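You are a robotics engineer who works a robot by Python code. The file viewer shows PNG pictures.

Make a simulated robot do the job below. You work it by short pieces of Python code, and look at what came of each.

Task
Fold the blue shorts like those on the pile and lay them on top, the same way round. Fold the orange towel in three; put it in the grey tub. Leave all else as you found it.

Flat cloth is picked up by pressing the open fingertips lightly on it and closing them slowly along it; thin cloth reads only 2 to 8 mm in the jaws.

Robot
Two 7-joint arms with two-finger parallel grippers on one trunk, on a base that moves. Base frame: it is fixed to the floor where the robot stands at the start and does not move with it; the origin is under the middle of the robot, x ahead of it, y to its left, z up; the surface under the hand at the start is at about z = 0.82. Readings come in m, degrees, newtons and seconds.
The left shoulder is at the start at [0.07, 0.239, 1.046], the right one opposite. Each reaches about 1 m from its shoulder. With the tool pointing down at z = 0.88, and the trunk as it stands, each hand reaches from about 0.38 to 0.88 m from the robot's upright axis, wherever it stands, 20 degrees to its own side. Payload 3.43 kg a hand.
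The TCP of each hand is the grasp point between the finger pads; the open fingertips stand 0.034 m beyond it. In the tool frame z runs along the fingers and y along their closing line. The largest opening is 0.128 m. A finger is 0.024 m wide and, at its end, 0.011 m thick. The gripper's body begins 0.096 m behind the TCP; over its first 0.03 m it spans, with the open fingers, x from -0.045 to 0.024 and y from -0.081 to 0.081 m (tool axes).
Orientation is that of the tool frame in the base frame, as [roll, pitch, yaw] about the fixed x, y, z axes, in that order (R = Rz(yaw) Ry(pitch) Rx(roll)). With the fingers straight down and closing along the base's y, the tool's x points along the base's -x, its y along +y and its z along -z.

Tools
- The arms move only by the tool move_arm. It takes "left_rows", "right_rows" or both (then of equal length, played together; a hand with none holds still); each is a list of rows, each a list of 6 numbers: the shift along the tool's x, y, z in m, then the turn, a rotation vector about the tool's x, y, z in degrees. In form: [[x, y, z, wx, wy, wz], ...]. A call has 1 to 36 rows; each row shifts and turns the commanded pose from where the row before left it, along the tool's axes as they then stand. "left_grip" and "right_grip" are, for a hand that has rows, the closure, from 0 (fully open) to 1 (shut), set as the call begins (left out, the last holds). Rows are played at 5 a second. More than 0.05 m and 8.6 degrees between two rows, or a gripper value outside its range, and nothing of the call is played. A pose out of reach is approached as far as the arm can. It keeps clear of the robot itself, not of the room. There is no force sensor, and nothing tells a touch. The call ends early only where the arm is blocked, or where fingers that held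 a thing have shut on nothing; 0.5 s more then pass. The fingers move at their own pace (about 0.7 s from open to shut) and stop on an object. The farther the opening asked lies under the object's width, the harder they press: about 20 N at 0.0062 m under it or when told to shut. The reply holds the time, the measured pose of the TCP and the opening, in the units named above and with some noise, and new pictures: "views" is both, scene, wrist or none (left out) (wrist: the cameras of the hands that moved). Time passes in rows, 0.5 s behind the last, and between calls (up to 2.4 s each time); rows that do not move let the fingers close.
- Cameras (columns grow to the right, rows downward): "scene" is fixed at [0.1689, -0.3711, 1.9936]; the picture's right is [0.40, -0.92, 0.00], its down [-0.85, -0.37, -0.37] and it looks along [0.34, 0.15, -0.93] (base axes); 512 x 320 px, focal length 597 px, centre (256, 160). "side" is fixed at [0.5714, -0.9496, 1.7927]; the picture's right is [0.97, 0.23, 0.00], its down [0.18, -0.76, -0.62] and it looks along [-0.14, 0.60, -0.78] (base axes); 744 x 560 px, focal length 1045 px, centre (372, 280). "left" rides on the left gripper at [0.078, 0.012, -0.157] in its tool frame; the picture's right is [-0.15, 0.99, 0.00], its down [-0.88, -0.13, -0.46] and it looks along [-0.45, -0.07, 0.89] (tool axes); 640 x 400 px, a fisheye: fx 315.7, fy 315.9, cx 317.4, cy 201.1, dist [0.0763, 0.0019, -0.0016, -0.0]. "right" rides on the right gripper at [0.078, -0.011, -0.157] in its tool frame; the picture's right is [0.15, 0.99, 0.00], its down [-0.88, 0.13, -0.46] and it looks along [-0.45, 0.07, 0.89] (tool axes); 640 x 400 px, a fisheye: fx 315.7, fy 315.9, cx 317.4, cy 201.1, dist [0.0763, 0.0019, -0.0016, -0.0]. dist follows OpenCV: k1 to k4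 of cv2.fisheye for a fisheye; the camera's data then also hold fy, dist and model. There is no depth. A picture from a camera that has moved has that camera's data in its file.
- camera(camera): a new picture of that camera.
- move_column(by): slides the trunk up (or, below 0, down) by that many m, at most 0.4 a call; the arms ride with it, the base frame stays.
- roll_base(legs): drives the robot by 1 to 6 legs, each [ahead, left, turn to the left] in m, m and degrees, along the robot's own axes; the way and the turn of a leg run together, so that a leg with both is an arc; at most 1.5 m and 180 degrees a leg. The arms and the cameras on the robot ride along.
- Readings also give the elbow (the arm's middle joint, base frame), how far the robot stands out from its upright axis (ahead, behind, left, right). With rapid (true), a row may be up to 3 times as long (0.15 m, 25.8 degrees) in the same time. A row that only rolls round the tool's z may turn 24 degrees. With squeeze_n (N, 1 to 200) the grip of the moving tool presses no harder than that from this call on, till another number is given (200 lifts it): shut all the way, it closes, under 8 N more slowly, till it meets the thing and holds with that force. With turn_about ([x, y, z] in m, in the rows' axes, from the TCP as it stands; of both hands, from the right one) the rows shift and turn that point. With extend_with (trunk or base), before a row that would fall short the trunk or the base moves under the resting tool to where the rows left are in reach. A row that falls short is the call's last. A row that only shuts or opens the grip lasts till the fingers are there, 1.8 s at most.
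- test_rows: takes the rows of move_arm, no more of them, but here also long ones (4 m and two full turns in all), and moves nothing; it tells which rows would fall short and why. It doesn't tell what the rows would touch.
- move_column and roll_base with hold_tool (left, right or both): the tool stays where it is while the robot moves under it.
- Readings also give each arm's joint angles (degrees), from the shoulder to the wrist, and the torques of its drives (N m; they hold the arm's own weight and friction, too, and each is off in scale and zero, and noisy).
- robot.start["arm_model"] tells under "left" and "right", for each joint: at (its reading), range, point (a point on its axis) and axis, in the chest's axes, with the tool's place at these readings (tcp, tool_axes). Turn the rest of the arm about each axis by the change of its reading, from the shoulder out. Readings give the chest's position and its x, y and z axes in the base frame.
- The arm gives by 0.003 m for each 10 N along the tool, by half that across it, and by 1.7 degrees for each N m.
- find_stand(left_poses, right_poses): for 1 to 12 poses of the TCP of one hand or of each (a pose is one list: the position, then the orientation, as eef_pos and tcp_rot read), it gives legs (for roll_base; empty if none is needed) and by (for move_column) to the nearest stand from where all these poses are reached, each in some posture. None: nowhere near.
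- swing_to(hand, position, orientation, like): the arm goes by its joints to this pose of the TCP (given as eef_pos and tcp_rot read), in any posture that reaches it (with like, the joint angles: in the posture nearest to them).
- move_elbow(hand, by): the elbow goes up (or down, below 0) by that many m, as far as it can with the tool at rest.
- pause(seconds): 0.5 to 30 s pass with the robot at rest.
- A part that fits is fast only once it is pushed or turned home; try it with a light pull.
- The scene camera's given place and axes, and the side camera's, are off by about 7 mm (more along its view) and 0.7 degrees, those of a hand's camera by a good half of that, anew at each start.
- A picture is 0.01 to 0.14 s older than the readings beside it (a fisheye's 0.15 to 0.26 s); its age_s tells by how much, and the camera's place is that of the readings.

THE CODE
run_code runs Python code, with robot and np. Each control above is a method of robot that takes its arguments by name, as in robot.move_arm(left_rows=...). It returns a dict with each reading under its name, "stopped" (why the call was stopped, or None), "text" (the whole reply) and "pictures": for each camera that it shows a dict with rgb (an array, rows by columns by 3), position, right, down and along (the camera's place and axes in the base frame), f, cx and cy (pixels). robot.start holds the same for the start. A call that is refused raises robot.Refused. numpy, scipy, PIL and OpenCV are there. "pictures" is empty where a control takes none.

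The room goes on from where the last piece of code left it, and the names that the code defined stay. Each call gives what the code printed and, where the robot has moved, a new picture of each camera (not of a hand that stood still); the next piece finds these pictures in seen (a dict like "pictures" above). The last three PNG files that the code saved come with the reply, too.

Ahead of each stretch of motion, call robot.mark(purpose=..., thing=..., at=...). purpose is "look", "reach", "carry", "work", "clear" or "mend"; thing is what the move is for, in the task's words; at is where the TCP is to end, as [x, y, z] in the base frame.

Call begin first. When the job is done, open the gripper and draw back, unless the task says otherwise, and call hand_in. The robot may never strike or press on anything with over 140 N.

Request:
begin()

```text
The code runs in /workdir/runs/start0.
time_s: 0.0
left_eef_pos: [0.6468, -0.0773, 1.0558]
left_tcp_rot: [179.9, -0.2, -179.9]
left_grip_width: 0.1281
left_joint angles: [116.8, -1.1, -96.9, 59.0, 116.8, -97.6, 60.4]
left_joint torques: [28.33, 5.9, 8.13, -5.72, 0.3, -0.22, -0.36]
left_elbow: [0.454, 0.199, 1.235]
right_eef_pos: [0.3496, -0.4906, 0.961]
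right_tcp_rot: [179.9, -0.1, -180.0]
right_grip_width: 0.1281
right_joint angles: [22.6, 109.5, -9.0, 128.1, -67.0, 90.1, -147.3]
right_joint torques: [5.03, 19.82, 8.75, -3.2, 0.06, 0.08, -0.03]
right_elbow: [0.047, -0.645, 1.186]
trunk travel left (down, up): [-0.526, 0.414]
robot x, y, heading: [-0.0001, -0.0002, 0.1]
stands out: [0.7, 0.3, 0.3, 0.73]
chest position: [0.0033, -0.0024, 1.0458]
chest axes: [[1.0, 0.0001, -0.0032], [-0.0001, 1.0, 0.0023], [0.0032, -0.0023, 1.0]]
at 0 s; pictures: scene, right, left, side
```

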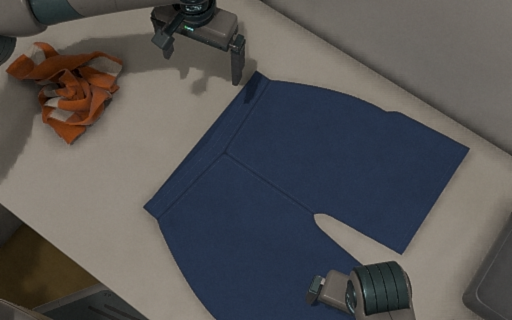

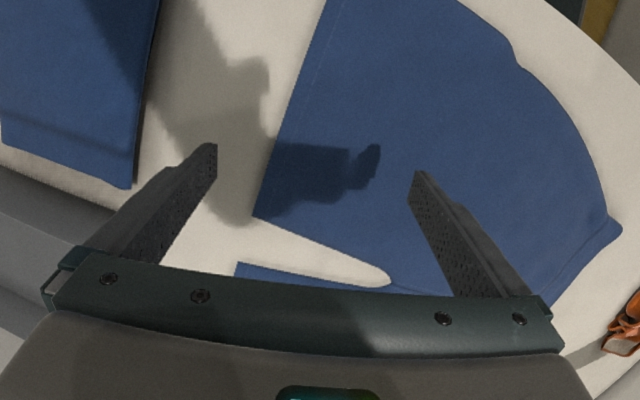

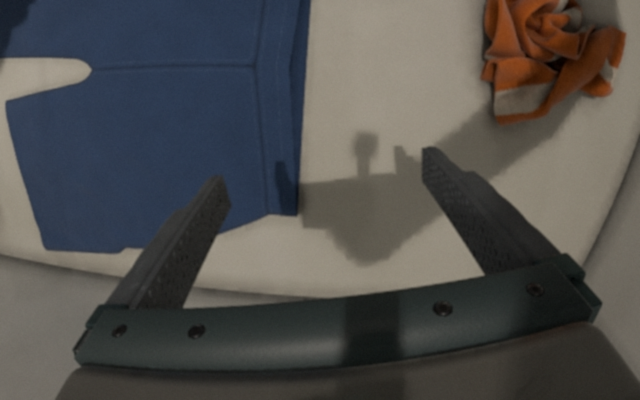

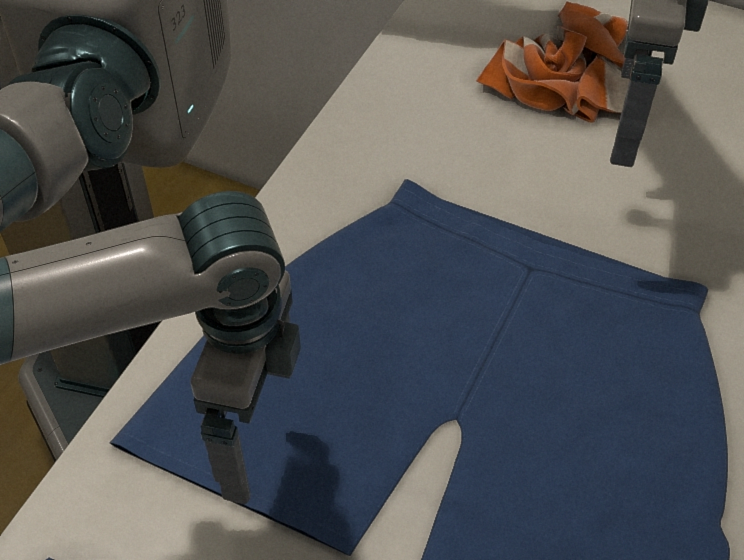

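```python
import cv2, json
from PIL import Image
s=robot.start
print(s.keys())
for k,v in s['pictures'].items():
    print(k,{a:(b if a!='rgb' else b.shape) for a,b in v.items()})
print(s['arm_model'])
print(s['text'])
```

```text
dict_keys(['stopped', 'text', 'time_s', 'left_eef_pos', 'left_tcp_rot', 'left_grip_width', 'left_joint angles', 'left_joint torques', 'left_elbow', 'right_eef_pos', 'right_tcp_rot', 'right_grip_width', 'right_joint angles', 'right_joint torques', 'right_elbow', 'trunk travel left (down, up)', 'robot x, y, heading', 'stands out', 'chest position', 'chest axes', 'pictures', 'arm_model'])
scene {'position': array([ 0.1689, -0.3711,  1.9936]), 'right': array([ 0.3992, -0.9169,  0.    ]), 'down': array([-0.8533, -0.3715, -0.3658]), 'along': array([ 0.3354,  0.146 , -0.9307]), 'f': 597.1, 'cx': 256.0, 'cy': 160.0, 'age_s': 0.044, 'rgb': (320, 512, 3)}
right {'position': array([ 0.2727, -0.5027,  1.1178]), 'right': array([-0.1462,  0.9893,  0.0015]), 'down': array([0.8814, 0.1296, 0.4543]), 'along': array([ 0.4492,  0.0677, -0.8909]), 'f': 315.7, 'cx': 317.4, 'cy': 201.1, 'fy': 315.9, 'dist': array([ 0.0763,  0.0019, -0.0016, -0.    ]), 'model': 'fisheye', 'age_s': 0.177, 'rgb': (400, 640, 3)}
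left {'position': array([ 0.5709, -0.0663,  1.2132]), 'right': array([0.1452, 0.9894, 0.0011]), 'down': array([ 0.8824, -0.13  ,  0.4522]), 'along': array([ 0.4475, -0.0648, -0.892 ]), 'f': 315.7, 'cx': 317.4, 'cy': 201.1, 'fy': 315.9, 'dist': array([ 0.0763,  0.0019, -0.0016, -0.    ]), 'model': 'fisheye', 'age_s': 0.251, 'rgb': (400, 640, 3)}
side {'position': array([ 0.5714, -0.9496,  1.7927]), 'right': array([0.9735, 0.2288, 0.    ]), 'down': array([ 0.1794, -0.7632, -0.6207]), 'along': array([-0.142 ,  0.6042, -0.784 ]), 'f': 1045.0, 'cx': 372.0, 'cy': 280.0, 'age_s': 0.055, 'rgb': (560, 744, 3)}
{'left': {'at': [116.77, -1.1, -96.94, 59.01, 116.77, -97.55, 60.36], 'range': [[-66.0, 170.0], [-23.0, 147.0], [-147.0, 147.0], [2.0, 144.0], [-164.0, 164.0], [-115.0, 115.0], [-172.0, 172.0]], 'point': [[0.0667, 0.1657, 0.0002], [0.0667, 0.2418, 0.0], [0.1812, 0.2395, 0.0583], [0.4497, 0.2016, 0.1905], [0.5269, 0.1251, 0.2197], [0.6393, -0.0719, 0.2507], [0.6395, -0.072, 0.1957]], 'axis': [[0.0, -1.0, 0.0023], [-0.4533, 0.002, 0.8913], [-0.8912, 0.0182, -0.4533], [0.4521, 0.1188, -0.884], [-0.4912, 0.8605, -0.1356], [-0.8684, -0.4959, -0.0013], [-0.0032, 0.003, 1.0]], 'slides': [False, False, False, False, False, False, False], 'tcp': [0.6401, -0.0726, 0.0147], 'tool_axes': [[-1.0, -0.0015, -0.0032], [-0.0014, 1.0, -0.003], [0.0032, -0.003, -1.0]]}, 'right': {'at': [22.61, 109.46, -8.97, 128.1, -67.0, 90.07, -147.26], 'range': [[-66.0, 170.0], [-23.0, 147.0], [-147.0, 147.0], [2.0, 144.0], [-164.0, 164.0], [-115.0, 115.0], [-172.0, 172.0]], 'point': [[0.0667, -0.1609, 0.0009], [0.0667, -0.2371, 0.0011], [0.0501, -0.3582, 0.0409], [0.043, -0.6424, 0.1417], [0.1497, -0.6093, 0.155], [0.3422, -0.4855, 0.1559], [0.3425, -0.4857, 0.1009]], 'axis': [[0.0, -1.0, 0.0023], [-0.9219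, -0.0009, -0.3874], [-0.129, -0.9422, 0.3092], [-0.2171, 0.3311, 0.9183], [0.841, 0.541, 0.0038], [-0.541, 0.841, -0.0056], [0.0051, -0.0033, -1.0]], 'slides': [False, False, False, False, False, False, False], 'tcp': [0.3434, -0.4863, -0.0801], 'tool_axes': [[-1.0, -0.0002, -0.0051], [-0.0002, 1.0, -0.0034], [0.0051, -0.0033, -1.0]]}}
time_s: 0.0
left_eef_pos: [0.6468, -0.0773, 1.0558]
left_tcp_rot: [179.9, -0.2, -179.9]
left_grip_width: 0.1281
left_joint angles: [116.8, -1.1, -96.9, 59.0, 116.8, -97.6, 60.4]
left_joint torques: [28.33, 5.9, 8.13, -5.72, 0.3, -0.22, -0.36]
left_elbow: [0.454, 0.199, 1.235]
right_eef_pos: [0.3496, -0.4906, 0.961]
right_tcp_rot: [179.9, -0.1, -180.0]
right_grip_width: 0.1281
right_joint angles: [22.6, 109.5, -9.0, 128.1, -67.0, 90.1, -147.3]
right_joint torques: [5.03, 19.82, 8.75, -3.2, 0.06, 0.08, -0.03]
right_elbow: [0.047, -0.645, 1.186]
trunk travel left (down, up): [-0.526, 0.414]
robot x, y, heading: [-0.0001, -0.0002, 0.1]
stands out: [0.7, 0.3, 0.3, 0.73]
chest position: [0.0033, -0.0024, 1.0458]
chest axes: [[1.0, 0.0001, -0.0032], [-0.0001, 1.0, 0.0023], [0.0032, -0.0023, 1.0]]
at 0 s; pictures: none, as the robot has not moved
```

```python
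from scipy.spatial.transform import Rotation as Rot
def proj(c,P):
    P=np.asarray(P,float); d=P-c['position']
    x=d@c['right']; y=d@c['down']; z=d@c['along']
    if c.get('model')=='fisheye':
        r=np.hypot(x,y); th=np.arctan2(r,z); k=c['dist']
        td=th*(1+k[0]*th**2+k[1]*th**4+k[2]*th**6+k[3]*th**8)
        sc=td/np.maximum(r,1e-9)
        u=c['cx']+c['f']*x*sc; v=c['cy']+c['fy']*y*sc
        u=np.where(th>1.5,-1e4,u)
        return np.stack([u,v],-1)
    return np.stack([c['cx']+c['f']*x/z,c['cy']+c['f']*y/z],-1)
def ray(c,u,v):
    if c.get('model')=='fisheye':
        a=(u-c['cx'])/c['f']; b=(v-c['cy'])/c['fy']; td=np.hypot(a,b); th=td;k=c['dist']
        for _ in range(20):
            th=td/(1+k[0]*th**2+k[1]*th**4+k[2]*th**6+k[3]*th**8)
        d=np.array([np.sin(th)*a/max(td,1e-9),np.sin(th)*b/max(td,1e-9),np.cos(th)])
    else:
        d=np.array([(u-c['cx'])/c['f'],(v-c['cy'])/c['f'],1.])
    D=d[0]*c['right']+d[1]*c['down']+d[2]*c['along']
    return D/np.linalg.norm(D)
def onz(c,u,v,z=0.82):
    D=ray(c,u,v); t=(z-c['position'][2])/D[2]; return c['position']+t*D
def tri(obs):
    A=np.zeros((3,3));b=np.zeros(3)
    for c,u,v in obs:
        D=ray(c,u,v); M=np.eye(3)-np.outer(D,D); A+=M; b+=M@c['position']
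    P=np.linalg.solve(A,b)
    return P,[float(np.linalg.norm(np.cross(P-c['position'],ray(c,u,v)))) for c,u,v in obs]
def ortho(c,xr=(0.1,1.0),yr=(-1.1,0.5),z=0.82,res=0.0015,grid=0.1):
    # image: up=+x, left=+y
    xs=np.arange(xr[1],xr[0],-res); ys=np.arange(yr[1],yr[0],-res)
    X,Y=np.meshgrid(xs,ys,indexing='ij')
    uv=proj(c,np.stack([X,Y,np.full_like(X,z)],-1)).astype(np.float32)
    im=cv2.remap(np.ascontiguousarray(c['rgb']),uv[...,0],uv[...,1],cv2.INTER_CUBIC)
    if grid:
        ov=im.copy()
        for gx in np.arange(np.ceil(xr[0]/grid)*grid,xr[1],grid):
            r=int(round((xr[1]-gx)/res)); cv2.line(ov,(0,r),(im.shape[1],r),(255,255,0),1)
        for gy in np.arange(np.ceil(yr[0]/grid)*grid,yr[1],grid):
            q=int(round((yr[1]-gy)/res)); cv2.line(ov,(q,0),(q,im.shape[0]),(255,255,0),1)
        im=cv2.addWeighted(ov,0.3,im,0.7,0)
        for gx in np.arange(np.ceil(xr[0]/grid)*grid,xr[1],grid):
            r=int(round((xr[1]-gx)/res)); cv2.putText(im,f'{gx:.2f}',(2,r-2),0,0.4,(255,255,255),1)
        for gy in np.arange(np.ceil(yr[0]/grid)*grid,yr[1],grid):
            q=int(round((yr[1]-gy)/res)); cv2.putText(im,f'{gy:.2f}',(q+2,12),0,0.4,(255,255,255),1)
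    return im
def save(im,name,scale=1):
    if scale!=1: im=cv2.resize(im,None,fx=scale,fy=scale,interpolation=cv2.INTER_CUBIC)
    Image.fromarray(im).save(name)
def gam(im,g=0.6): return (255*(im/255.)**g).astype(np.uint8)
P0=s['pictures']
save(np.vstack([ortho(P0['scene']),ortho(P0['side'])]),'o1.png')
save(np.vstack([ortho(P0['right']),ortho(P0['left'])]),'o2.png')
save(gam(P0['right']['rgb']),'r.png',2)
```

```text
at 0 s; pictures: o1.png, o2.png, r.png
```

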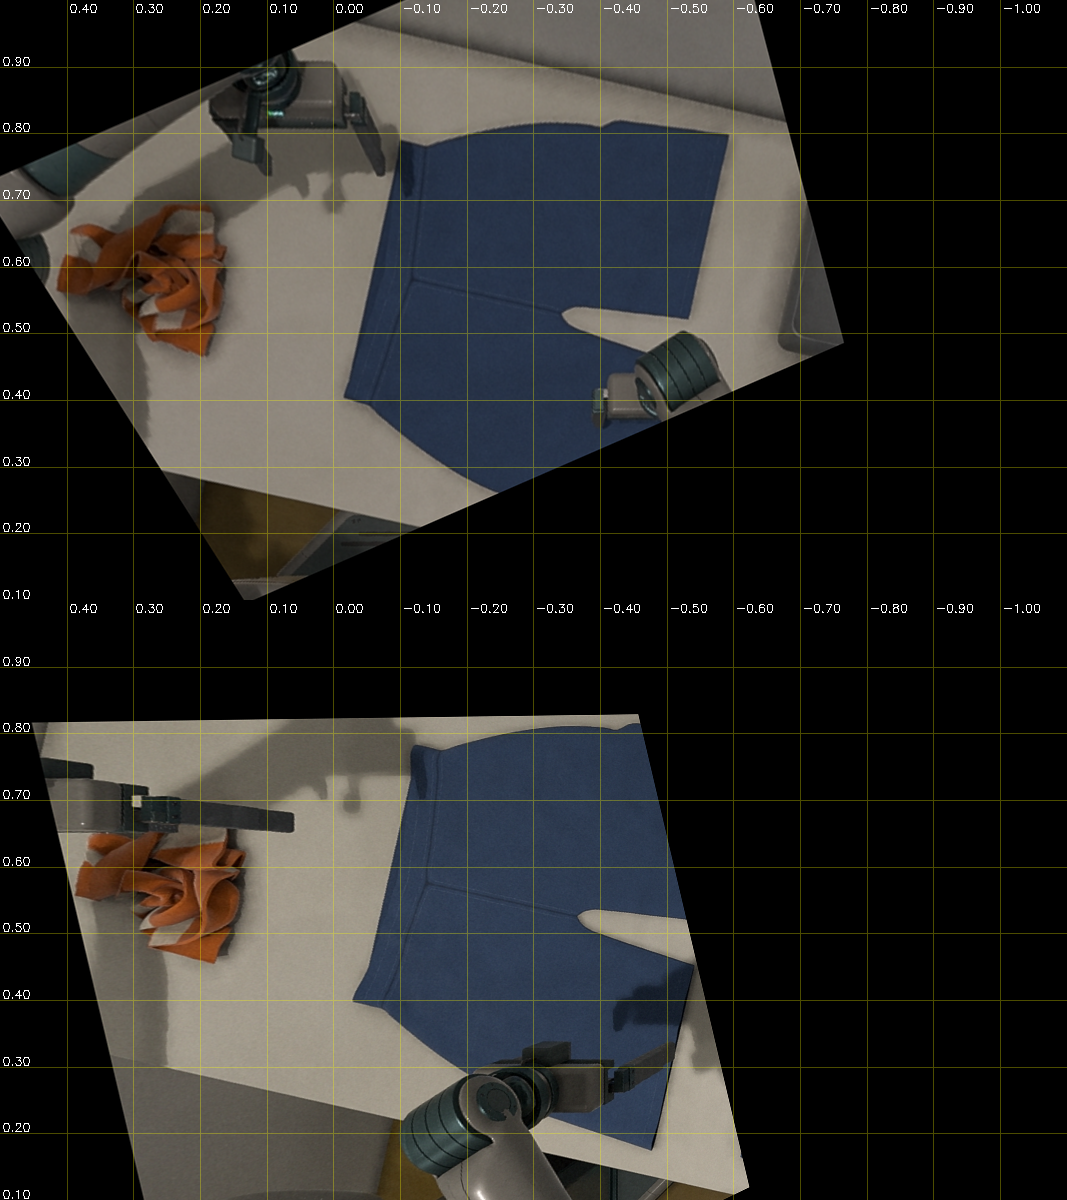

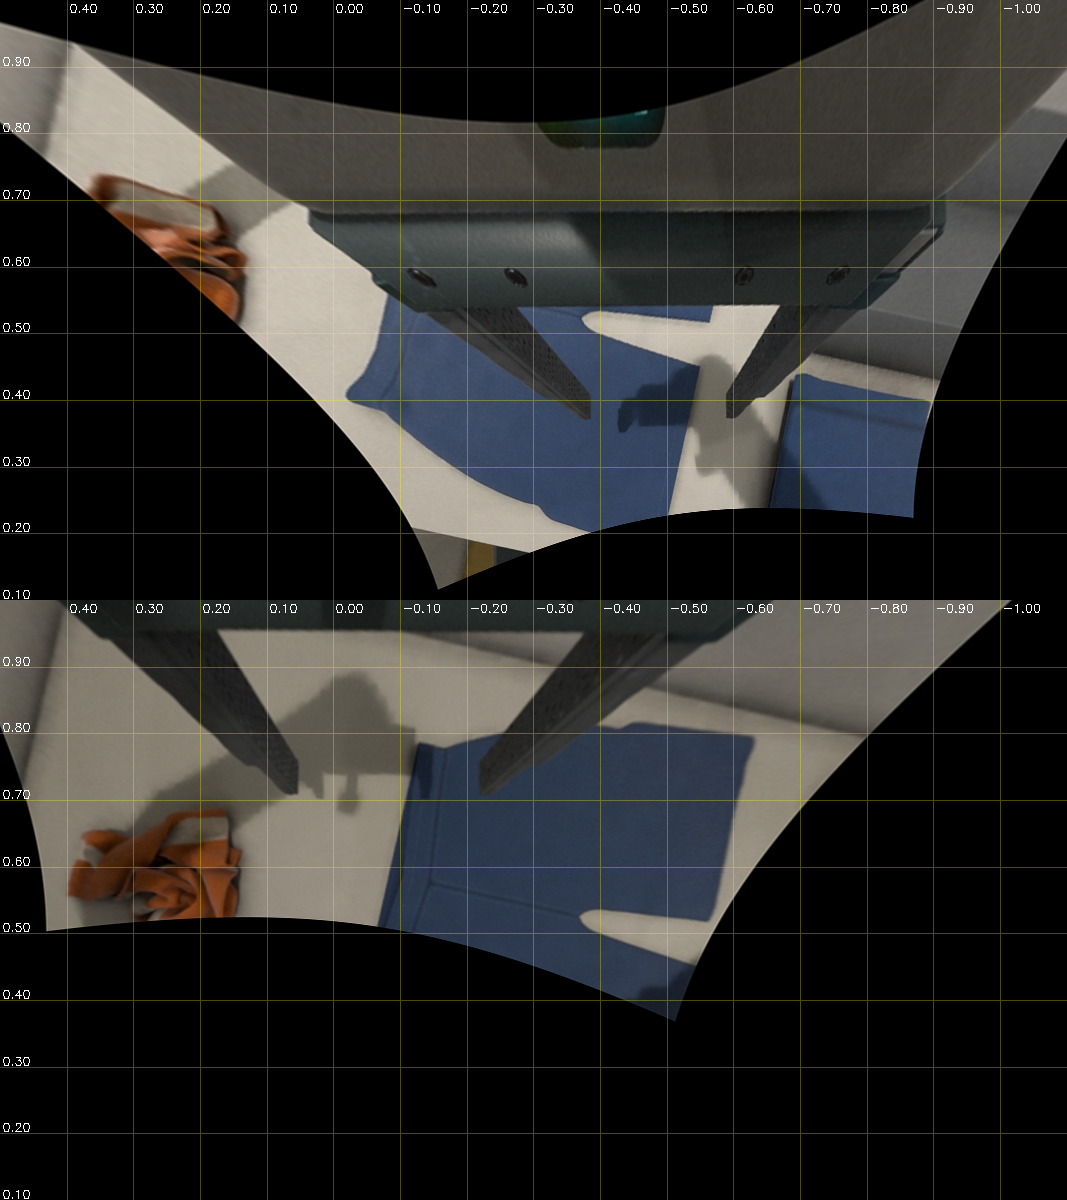

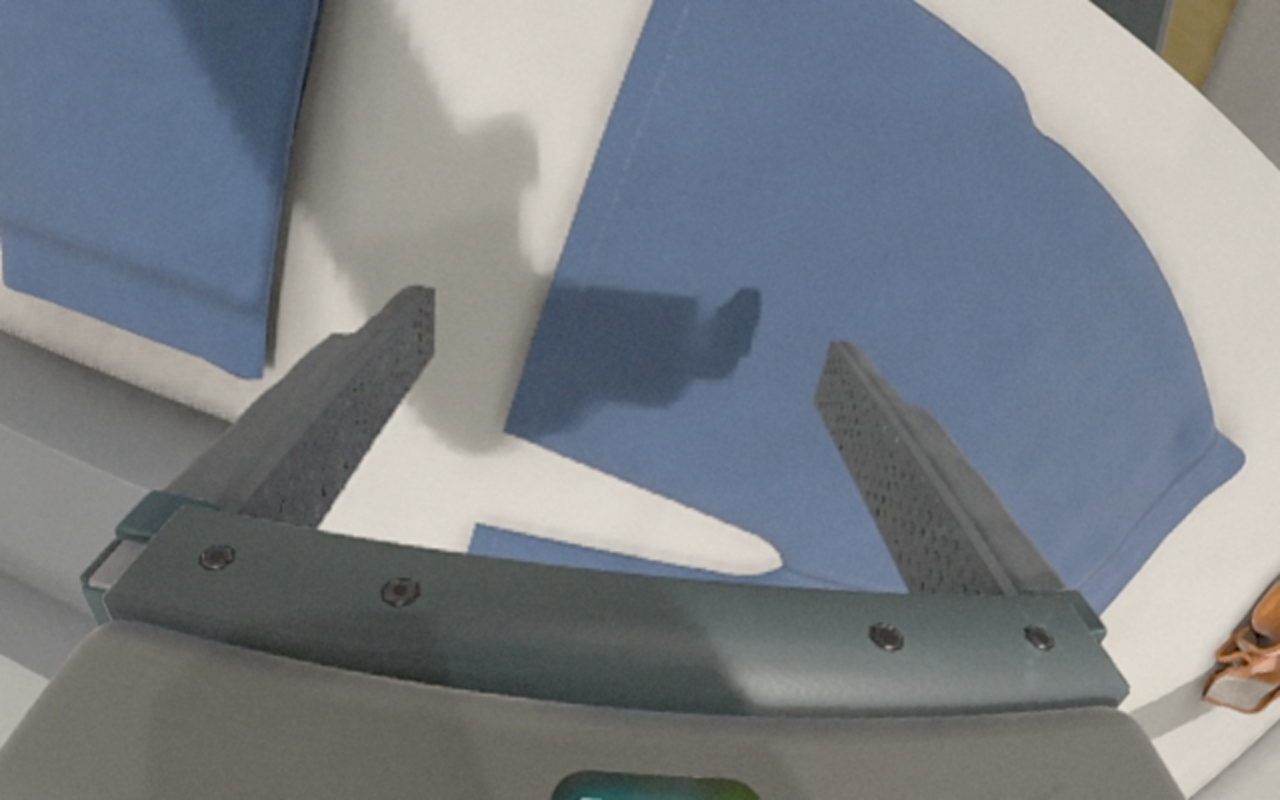

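```python
from scipy.spatial.transform import Slerp
from scipy.interpolate import PchipInterpolator, CubicSpline
def Rm(rpy): return Rot.from_euler('xyz',rpy,degrees=True)
def RPY(R): return R.as_euler('xyz',degrees=True)
DOWN=Rm([180,0,180])
def ori(yaw=0,tilt=0,tdir=None):
    # fingers down, closing along base y turned by yaw; the tips lean by tilt toward heading tdir (deg)
    R=Rot.from_euler('z',yaw,degrees=True)*DOWN
    if tilt:
        if tdir is None: tdir=yaw
        a=np.radians(tdir); ax=np.array([np.sin(a),-np.cos(a),0])
        R=Rot.from_rotvec(ax*np.radians(tilt))*R
    return R
last=dict(s)
cmd={h:(np.array(s[h+'_eef_pos'],float),Rm(s[h+'_tcp_rot'])) for h in('left','right')}
def sync(r,hands=('left','right')):
    for h in hands: cmd[h]=(np.array(r[h+'_eef_pos'],float),Rm(r[h+'_tcp_rot']))
def rows_from(h,poses):
    p,R=cmd[h]; rows=[]
    for q,Q in poses:
        d=R.inv().apply(np.asarray(q)-p); w=(R.inv()*Q).as_rotvec(degrees=True)
        rows.append([float(x) for x in list(d)+list(w)]); p,R=np.asarray(q,float),Q
    return rows
def path(h,wps,step=0.04,ang=7.5,n=None,smooth=True,ease=True):
    # wps: list of (pos,R or None); smooth curve through them, sampled into rows
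    p0,R0=cmd[h]; P=[p0];RR=[R0]
    for q,Q in wps:
        P.append(np.asarray(q,float)); RR.append(Q if Q is not None else RR[-1])
    P=np.array(P)
    L=[max(np.linalg.norm(P[i+1]-P[i])/step,np.degrees((RR[i].inv()*RR[i+1]).magnitude())/ang,1e-3) for i in range(len(P)-1)]
    T=np.r_[0,np.cumsum(L)]
    f=PchipInterpolator(T,P) if smooth else (lambda t:np.array([np.interp(t,T,P[:,k]) for k in range(3)]).T)
    sl=Slerp(T,Rot.concatenate(RR))
    N=n or max(1,int(np.ceil(T[-1])))
    while True:
        u=np.arange(1,N+1)/N
        if ease and N>3: u=0.7*u+0.3*(0.5-0.5*np.cos(np.pi*u))
        t=np.clip(u*T[-1],0,T[-1])
        out=[(f(x),sl(x)) for x in t]
        rw=np.array(rows_from(h,out))
        if n or (np.linalg.norm(rw[:,:3],axis=1).max()<0.0495 and np.linalg.norm(rw[:,3:],axis=1).max()<8.5): return out
        N+=1
def rep(r):
    print('t',r['time_s'],'stopped',r['stopped'])
    for h in('left','right'):
        print(h,r[h+'_eef_pos'],r[h+'_tcp_rot'],'w',r[h+'_grip_width'],'q',r[h+'_joint angles'],'elb',r[h+'_elbow'],'tq',r[h+'_joint torques'])
    print('base',r['robot x, y, heading'],'chest',r['chest position'])
def play(left=None,right=None,lg=None,rg=None,quiet=False,**kw):
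    global last
    a={}
    n=max(len(left or []),len(right or []))
    for h,ps,g in(('left',left,lg),('right',right,rg)):
        if ps is not None:
            ps=list(ps)+[ps[-1] if len(ps) else cmd[h]]*(n-len(ps))
            a[h+'_rows']=rows_from(h,ps)
            if g is not None: a[h+'_grip']=g
    r=robot.move_arm(**a,**kw); last=r
    for h,ps in(('left',left),('right',right)):
        if ps is not None:
            if r['stopped']: sync(r,[h])
            elif len(ps): cmd[h]=(np.asarray(ps[-1][0],float),ps[-1][1])
    if not quiet or r['stopped']: rep(r)
    if r['stopped']: print(r['text'])
    return r
def test(left=None,right=None):
    a={}
    n=max(len(left or []),len(right or []))
    for h,ps in(('left',left),('right',right)):
        if ps is not None:
            ps=list(ps)+[ps[-1]]*(n-len(ps)); a[h+'_rows']=rows_from(h,ps)
    r=robot.test_rows(**a); return r['text']
def cam(n): return robot.camera(camera=n)['pictures'][n]
pl=path('right',[([0.27,-0.70,1.10],ori(-12,-15))])
print(len(pl),test(right=pl))
for nm,pts in {'crotch':[('scene',314,213),('side',457,420),('right',391,284),('left',91,70)],'wcentre':[('scene',225,153),('side',530,268),('left',254,66)],'inhemN':[('side',351,555),('right',252,216)],'waistN':[('scene',143,207),('side',406,179),('right',623,229)]}.items():
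    print(nm,tri([(P0[c],u,v) for c,u,v in pts]),[onz(P0[c],u,v).round(3) for c,u,v in pts])
```

```text
7 right hand would fall short: row 6, 7 (row 6: joint 6, 7 at its end (1 is at the shoulder); short by 0.012 m and 1.0 degrees; another posture of the arm reaches the last pose; with extend_with the robot looks for a place from which the rows are in reach)
crotch (array([ 0.529112  , -0.36014904,  0.81983233]), [0.01851941140734224, 0.00483886406638896, 0.009264595209658468, 0.007542203372511357]) [array([ 0.533, -0.342,  0.82 ]), array([ 0.528, -0.366,  0.82 ]), array([ 0.526, -0.37 ,  0.82 ]), array([ 0.527, -0.369,  0.82 ])]
wcentre (array([ 0.57628032, -0.13500163,  0.82623089]), [0.013075293560590529, 0.0069834243942723355, 0.007552963069793634]) [array([ 0.58, -0.12,  0.82]), array([ 0.575, -0.139,  0.82 ]), array([ 0.577, -0.144,  0.82 ])]
inhemN (array([ 0.45218939, -0.54504873,  0.82363126]), [0.0038925720256455633, 0.003892572025645586]) [array([ 0.454, -0.54 ,  0.82 ]), array([ 0.451, -0.548,  0.82 ])]
waistN (array([ 0.40206182, -0.01908341,  0.81788522]), [0.004430732634650719, 0.006427409680660617, 0.002372579786345995]) [array([ 0.405, -0.016,  0.82 ]), array([ 0.4  , -0.029,  0.82 ]), array([ 0.403, -0.018,  0.82 ])]
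at 0 s; pictures: scene, side
```

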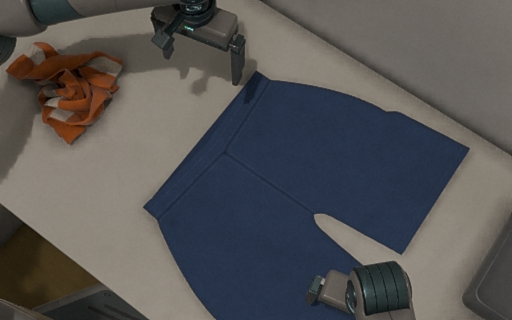

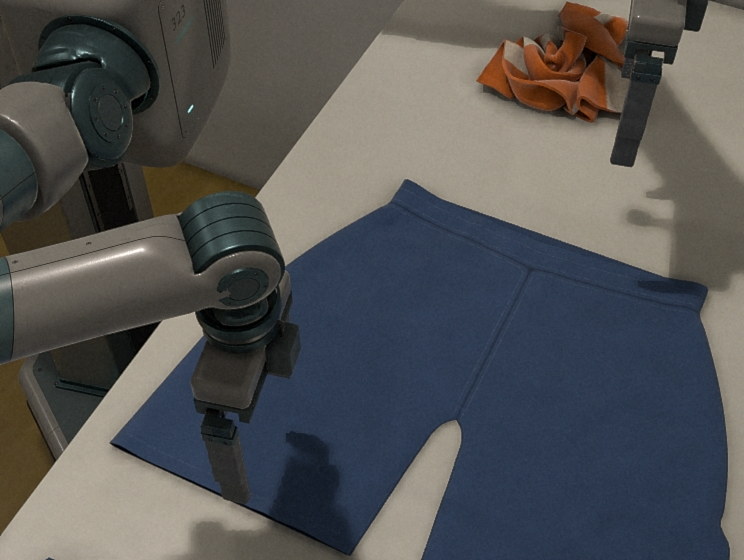

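```python
AM=s['arm_model']
def fk(h,q,full=False):
    m=AM[h]; R=np.eye(3); t=np.zeros(3); pts=[];axs=[]
    for i in range(7):
        a=np.array(m['axis'][i]);a=a/np.linalg.norm(a); p=np.array(m['point'][i])
        pts.append(R@p+t); axs.append(R@a)
        Ri=Rot.from_rotvec(a*np.radians(q[i]-m['at'][i])).as_matrix()
        t=t+R@(p-Ri@p); R=R@Ri
    P=R@np.array(m['tcp'])+t; Q=R@np.array(m['tool_axes']).T
    return (P,Q,np.array(pts),np.array(axs)) if full else (P,Q)
def chest(r=None):
    r=r or last; return np.array(r['chest position']),np.array(r['chest axes']).T
def ik(h,p,R,q0,ch=None,it=60,margin=6):
    c,C=ch or chest(); pt=C.T@(np.asarray(p)-c); Rt=C.T@R.as_matrix()
    rg=np.array(AM[h]['range']); lo=rg[:,0]+1;hi=rg[:,1]-1; q=np.array(q0,float)
    for k in range(it):
        P,Q,pts,axs=fk(h,q,True)
        e=np.r_[pt-P,0.3*Rot.from_matrix(Rt@Q.T).as_rotvec()]
        J=np.vstack([np.cross(axs,P-pts).T,0.3*axs.T])
        d=np.minimum(q-lo,hi-q); w=np.clip(d/25,0.03,1)
        mid=(lo+hi)/2
        g=-np.sign(q-mid)*np.clip((25-d)/25,0,1)*0.05
        W=np.diag(w); Jp=W@J.T@np.linalg.inv(J@W@J.T+1e-5*np.eye(6))
        dq=Jp@e+(np.eye(7)-Jp@J)@g*(k<it-10)
        dq*=min(1,0.3/max(np.abs(dq).max(),1e-9))
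        q=np.clip(q+np.degrees(dq),lo,hi)
        if np.linalg.norm(e)<2e-4 and (np.linalg.norm(dq)<2e-3): break
    P,Q=fk(h,q)
    return q,np.linalg.norm(pt-P),np.degrees(Rot.from_matrix(Rt@Q.T).magnitude())
for tgt in [([0.27,-0.70,1.08],ori(-12,0)),([0.25,-0.72,1.08],ori(-20,0)),([0.24,-0.72,1.06],ori(-30,-5)),([0.26,-0.70,1.05],ori(-40,-10)),([0.28,-0.66,1.05],ori(-60,-5))]:
    pl=path('right',[tgt]); print(tgt[0],len(pl),test(right=pl),ik('right',*tgt,last['right_joint angles']))
```

```text
[0.27, -0.7, 1.08] 7 every row is in reach (array([  50.19008689,  112.45465202,  -25.26211297,   94.75504398,
        -71.98905042,  114.        , -171.        ]), np.float64(0.003527065999214557), np.float64(2.556555389858249))
[0.25, -0.72, 1.08] 7 every row is in reach (array([  50.35364297,  116.1865018 ,  -29.42114024,   92.54715622,
        -71.2048578 ,  112.1126504 , -170.97296985]), np.float64(5.6556012074192515e-05), np.float64(0.011651841946201287))
[0.24, -0.72, 1.06] 7 every row is in reach (array([  41.51324341,  122.17902822,  -34.36752952,   92.13206335,
        -64.41943196,  104.8812727 , -165.56316477]), np.float64(6.098759063822635e-06), np.float64(0.0013666887261289968))
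[0.26, -0.7, 1.05] 7 every row is in reach (array([  29.71441055,  125.226925  ,  -33.2593894 ,   91.38845841,
        -55.99662708,   99.96499557, -156.86661439]), np.float64(1.55132844830338e-06), np.float64(0.0003917846641432152))
[0.28, -0.66, 1.05] 9 every row is in reach (array([  33.15580145,  126.02845925,  -31.55806638,  100.11759382,
        -55.82595139,   94.49551855, -129.05547288]), np.float64(3.777292813980261e-07), np.float64(8.405910787166106e-05))
at 0 s; pictures: scene, side
```

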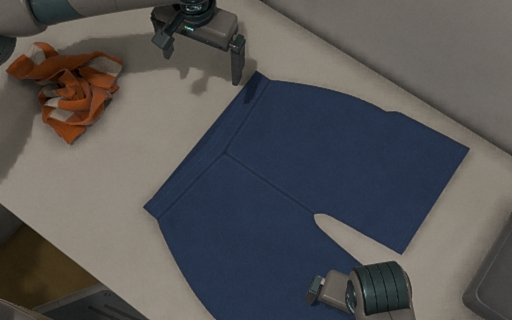

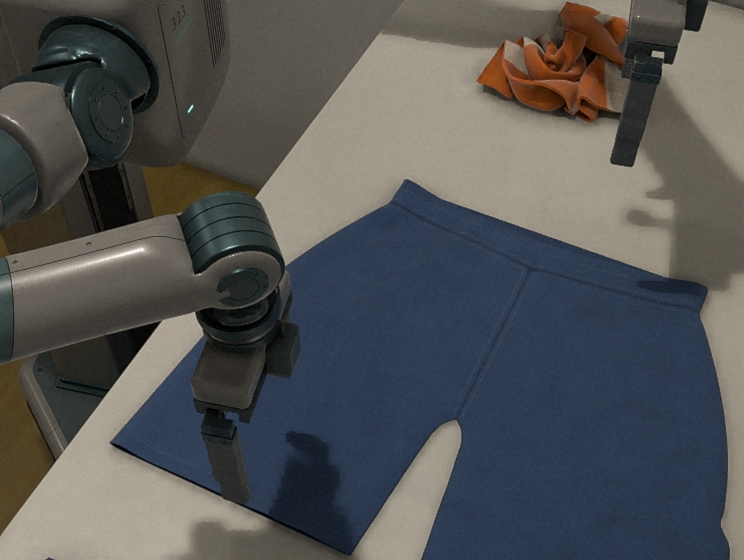

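```python
tg=[0.21,-0.71,1.04]
pl=path('right',[(tg,ori(-32,0))]); print(test(right=pl))
robot.mark(purpose='look',thing='the pile of shorts',at=tg)
r=play(right=pl)
c1=cam('right')
save(gam(c1['rgb']),'r.png',2)
save(gam(ortho(c1,(-0.05,0.9),(-1.25,-0.3),z=0.83,res=0.001)),'o1.png')
```

```text
every row is in reach
t 2.7 stopped None
left [0.647, -0.0774, 1.0558] [179.9, -0.2, -179.9] w 0.1281 q [116.6, -1.2, -97.0, 58.7, 116.7, -97.6, 60.2] elb [0.454, 0.198, 1.235] tq [28.76, 5.81, 7.67, -5.76, 0.31, -0.28, -0.3]
right [0.209, -0.7098, 1.0409] [-179.8, 0.0, 148.2] w 0.1281 q [49.4, 129.0, -44.0, 101.6, -64.1, 96.2, -164.1] elb [-0.106, -0.587, 1.228] tq [-3.23, 17.32, 9.5, -3.15, 0.05, 0.11, -0.03]
base [-0.0001, -0.0002, 0.1] chest [0.0026, -0.0026, 1.0465]
at 3 s; pictures: scene, right, side, r.png, o1.png
```

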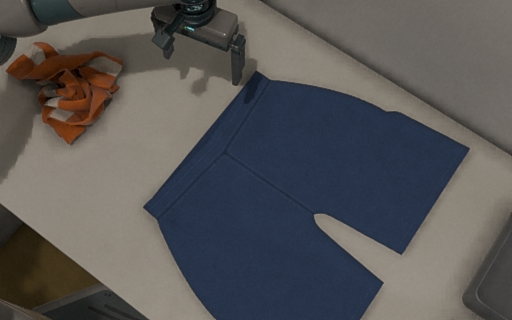

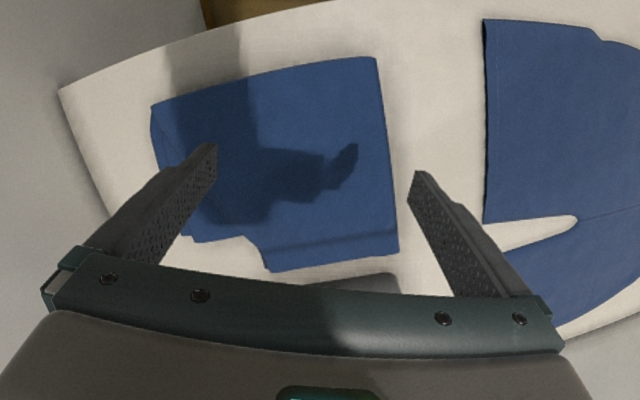

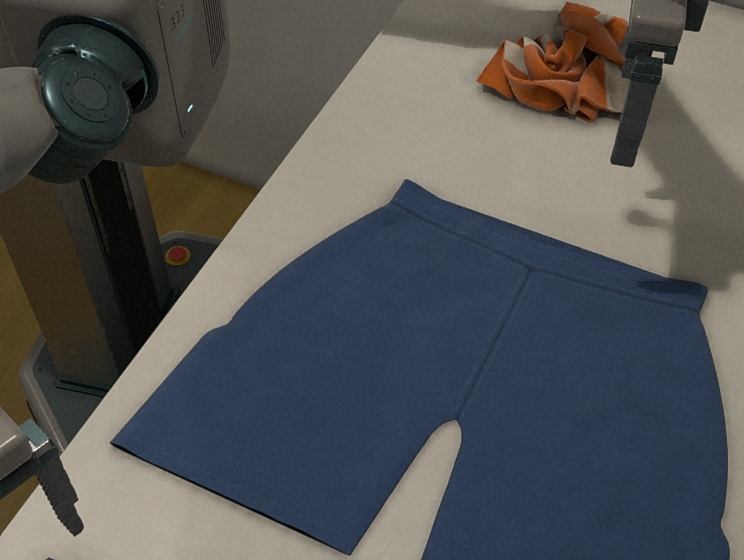

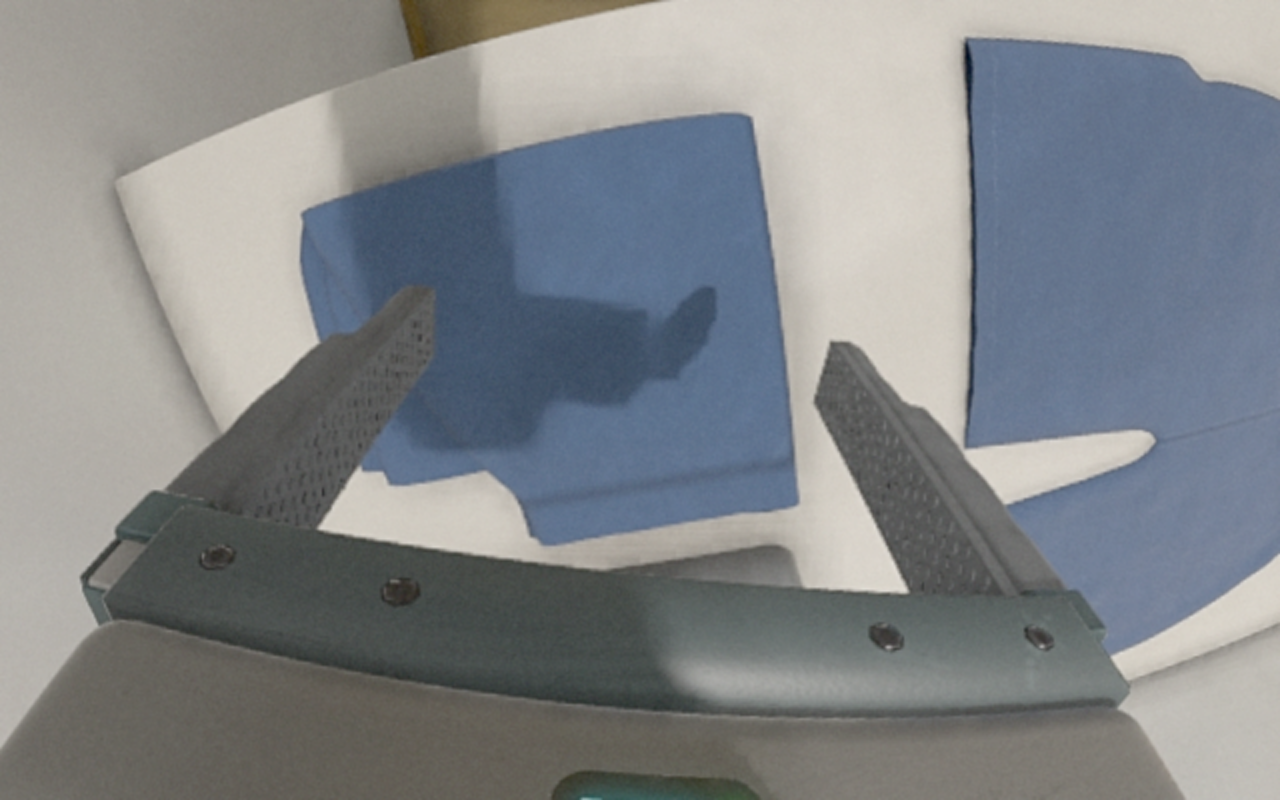

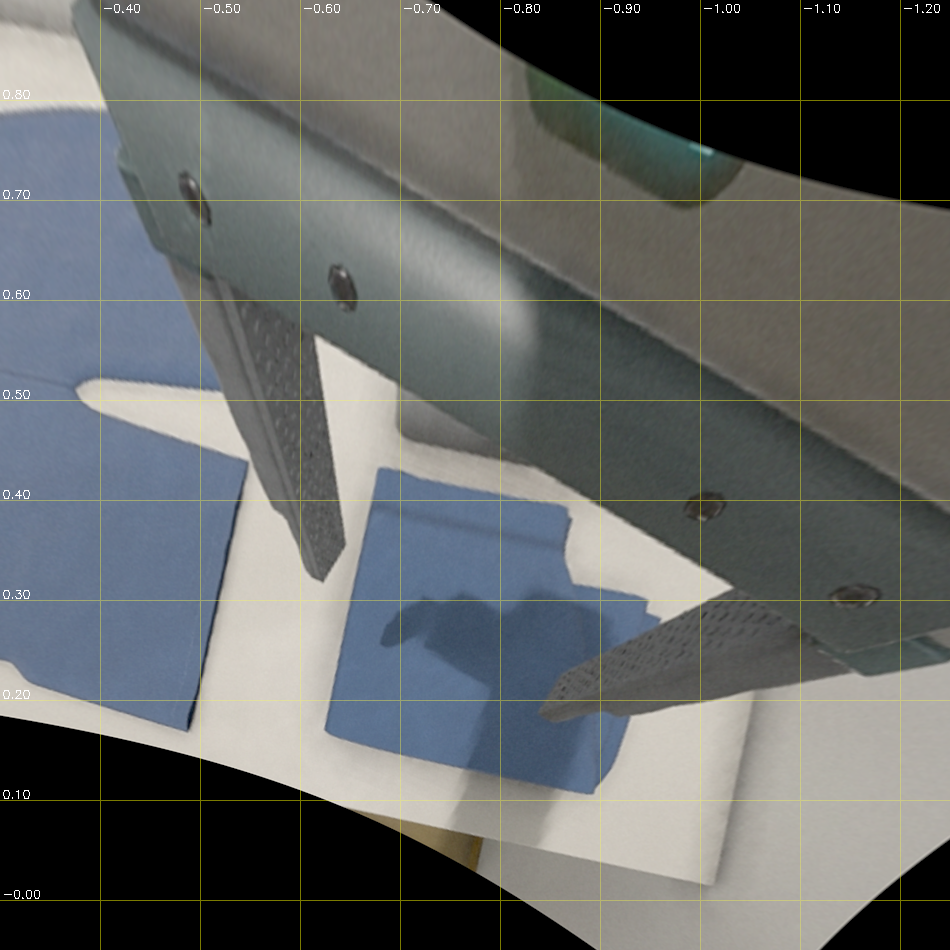

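```python
def avgcam(n,k=8):
    cs=[cam(n) for _ in range(k)]
    c=dict(cs[-1]); c['f32']=np.mean([x['rgb'].astype(np.float32) for x in cs],0); c['rgb']=np.clip(c['f32'],0,255).astype(np.uint8)
    for key in('position','right','down','along'): c[key]=np.mean([x[key] for x in cs],0)
    return c
c1=avgcam('right',10)
def stretch(im,lo,hi): return np.clip((im.astype(np.float32)-lo)/(hi-lo)*255,0,255).astype(np.uint8)
save(stretch(c1['f32'][40:290,130:420,2],35,125),'a.png',4)
save(stretch(P0['right']['rgb'][0:220,0:200,2],30,125),'b.png',4)
o=ortho(c1,(0.05,0.5),(-1.05,-0.58),z=0.835,res=0.0005,grid=0.05)
save(gam(o),'o1.png')
```

```text
at 3 s; pictures: a.png, b.png, o1.png
```

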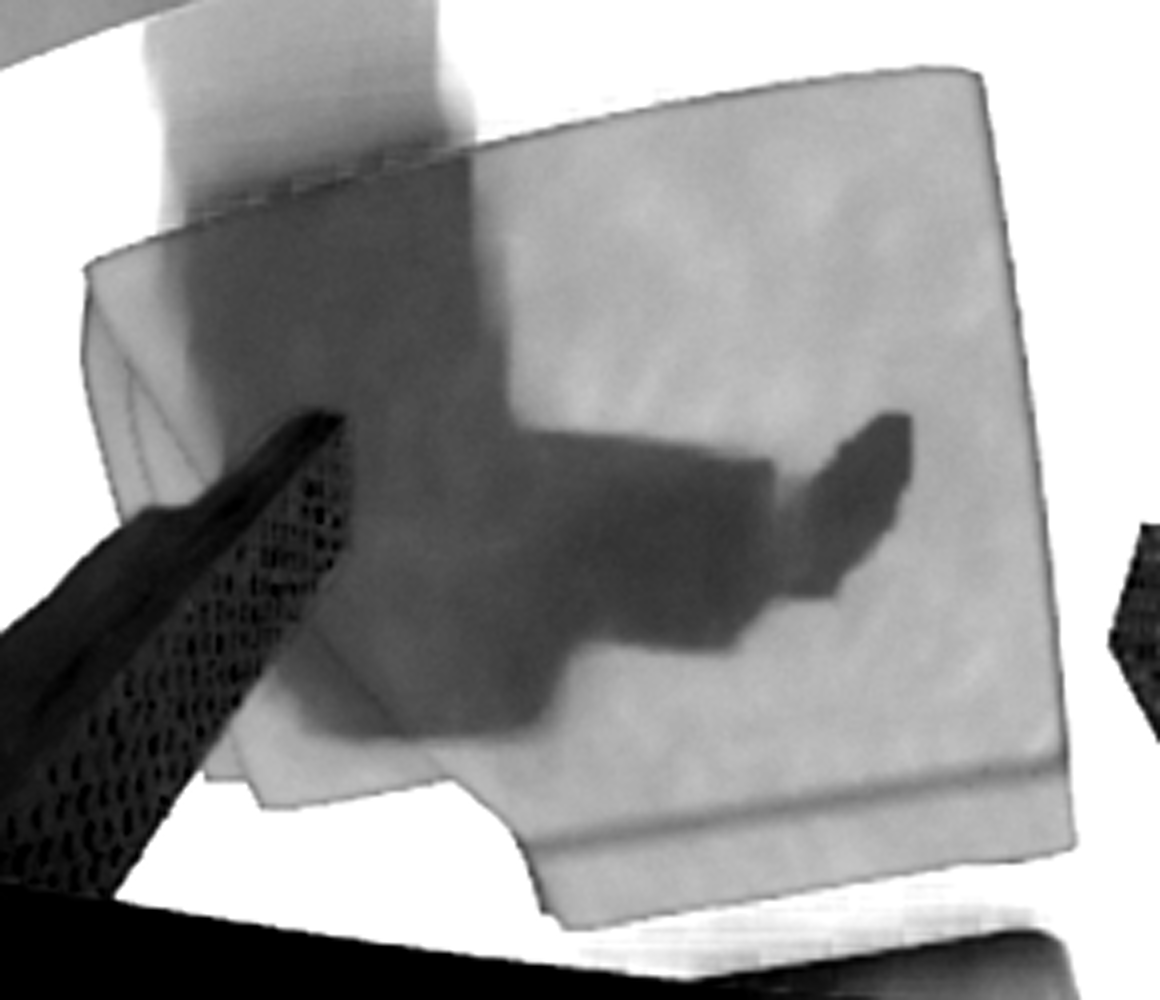

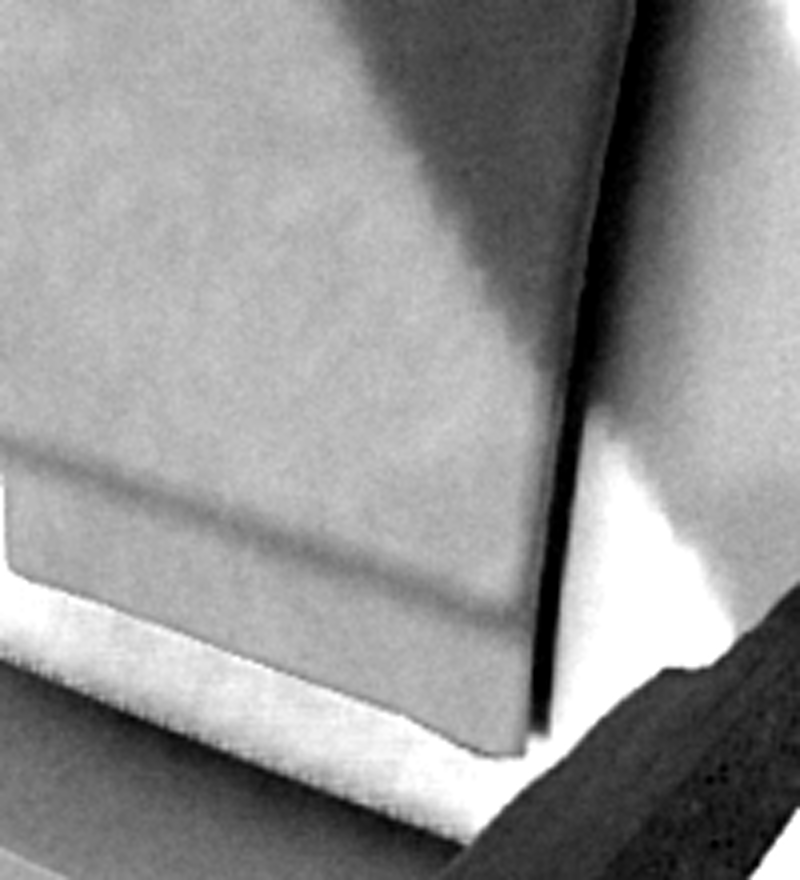

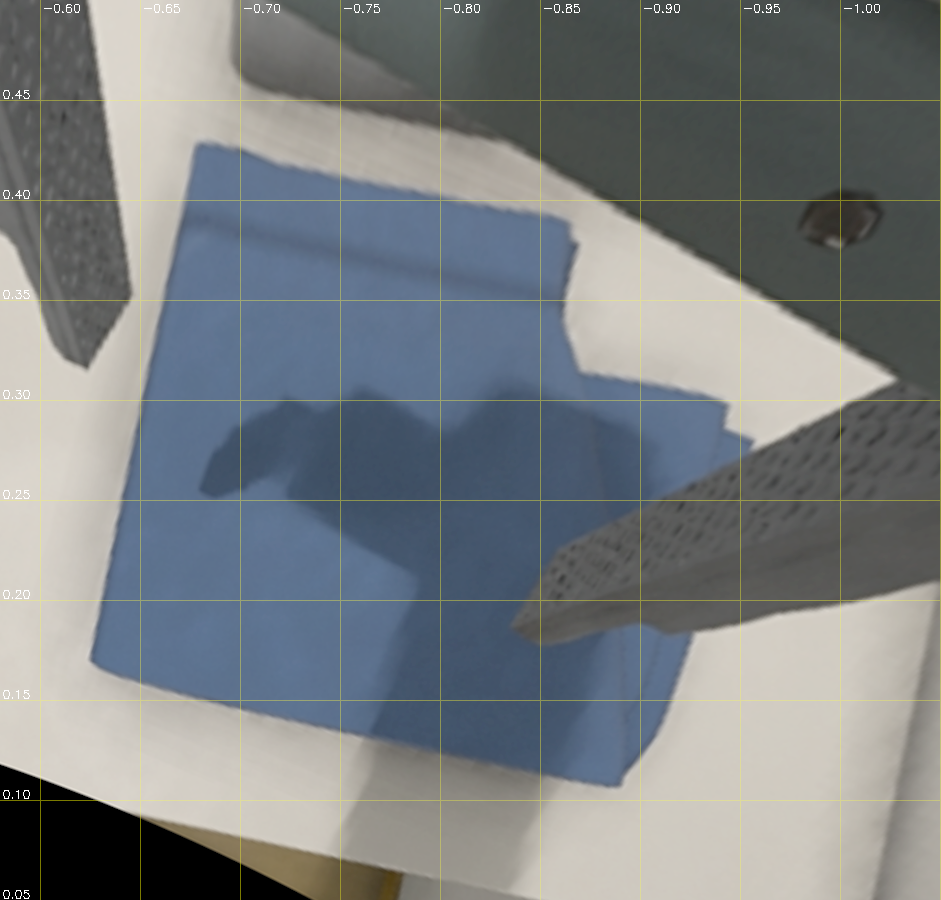

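```python
print('waist-centre corner',tri([(P0['right'],131,188),(c1,398.5,251.5)]))
print('band line at centre',tri([(P0['right'],131,156),(c1,396,231)]))
print('waist-outer corner',tri([(P0['right'],2.5,142.5),(c1,271,272)]))
print('inhemN',tri([(P0['right'],252,216),(c1,483,223),(P0['side'],351,555)]))
print('outhemN',tri([(c1,483,19),(P0['side'],111,443)]))
cs=avgcam('side',6); cc=avgcam('scene',6); cl=avgcam('left',6)
e=[onz(cs,258,191),onz(cs,130,364),onz(cs,5,533),onz(cs,382,31)]
print(np.round(e,3)); d=e[3]-e[2]; print(np.degrees(np.arctan2(d[0],d[1])))
print('corner',onz(c1,58,90), onz(c1,330,1))
save(gam(cs['rgb']),'a.png',1.6); save(gam(cc['rgb']),'b.png',2.4); save(gam(cl['rgb']),'c.png',2)
```

```text
waist-centre corner (array([ 0.42507347, -0.67881081,  0.84009407]), [0.0009092282711662699, 0.0009092282711663221])
band line at centre (array([ 0.38735596, -0.67258703,  0.84360815]), [0.0007290351307329965, 0.0007290351307328637])
waist-outer corner (array([ 0.38653109, -0.86172673,  0.84203844]), [0.002309237621311034, 0.002309237621310993])
inhemN (array([ 0.45120237, -0.5435357 ,  0.81940137]), [0.004910154098455713, 0.003830538749784783, 0.004389372169228936])
outhemN (array([ 0.17123301, -0.47140436,  0.80477687]), [0.001676900211813953, 0.0016769002118140548])
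[[ 0.221 -0.093  0.82 ]
 [ 0.16  -0.378  0.82 ]
 [ 0.113 -0.597  0.82 ]
 [ 0.303  0.256  0.82 ]]
12.586557920311026
corner [ 0.0124965  -1.01935536  0.82      ] [ 0.0925509  -0.64562806  0.82      ]
at 3 s; pictures: a.png, b.png, c.png
```

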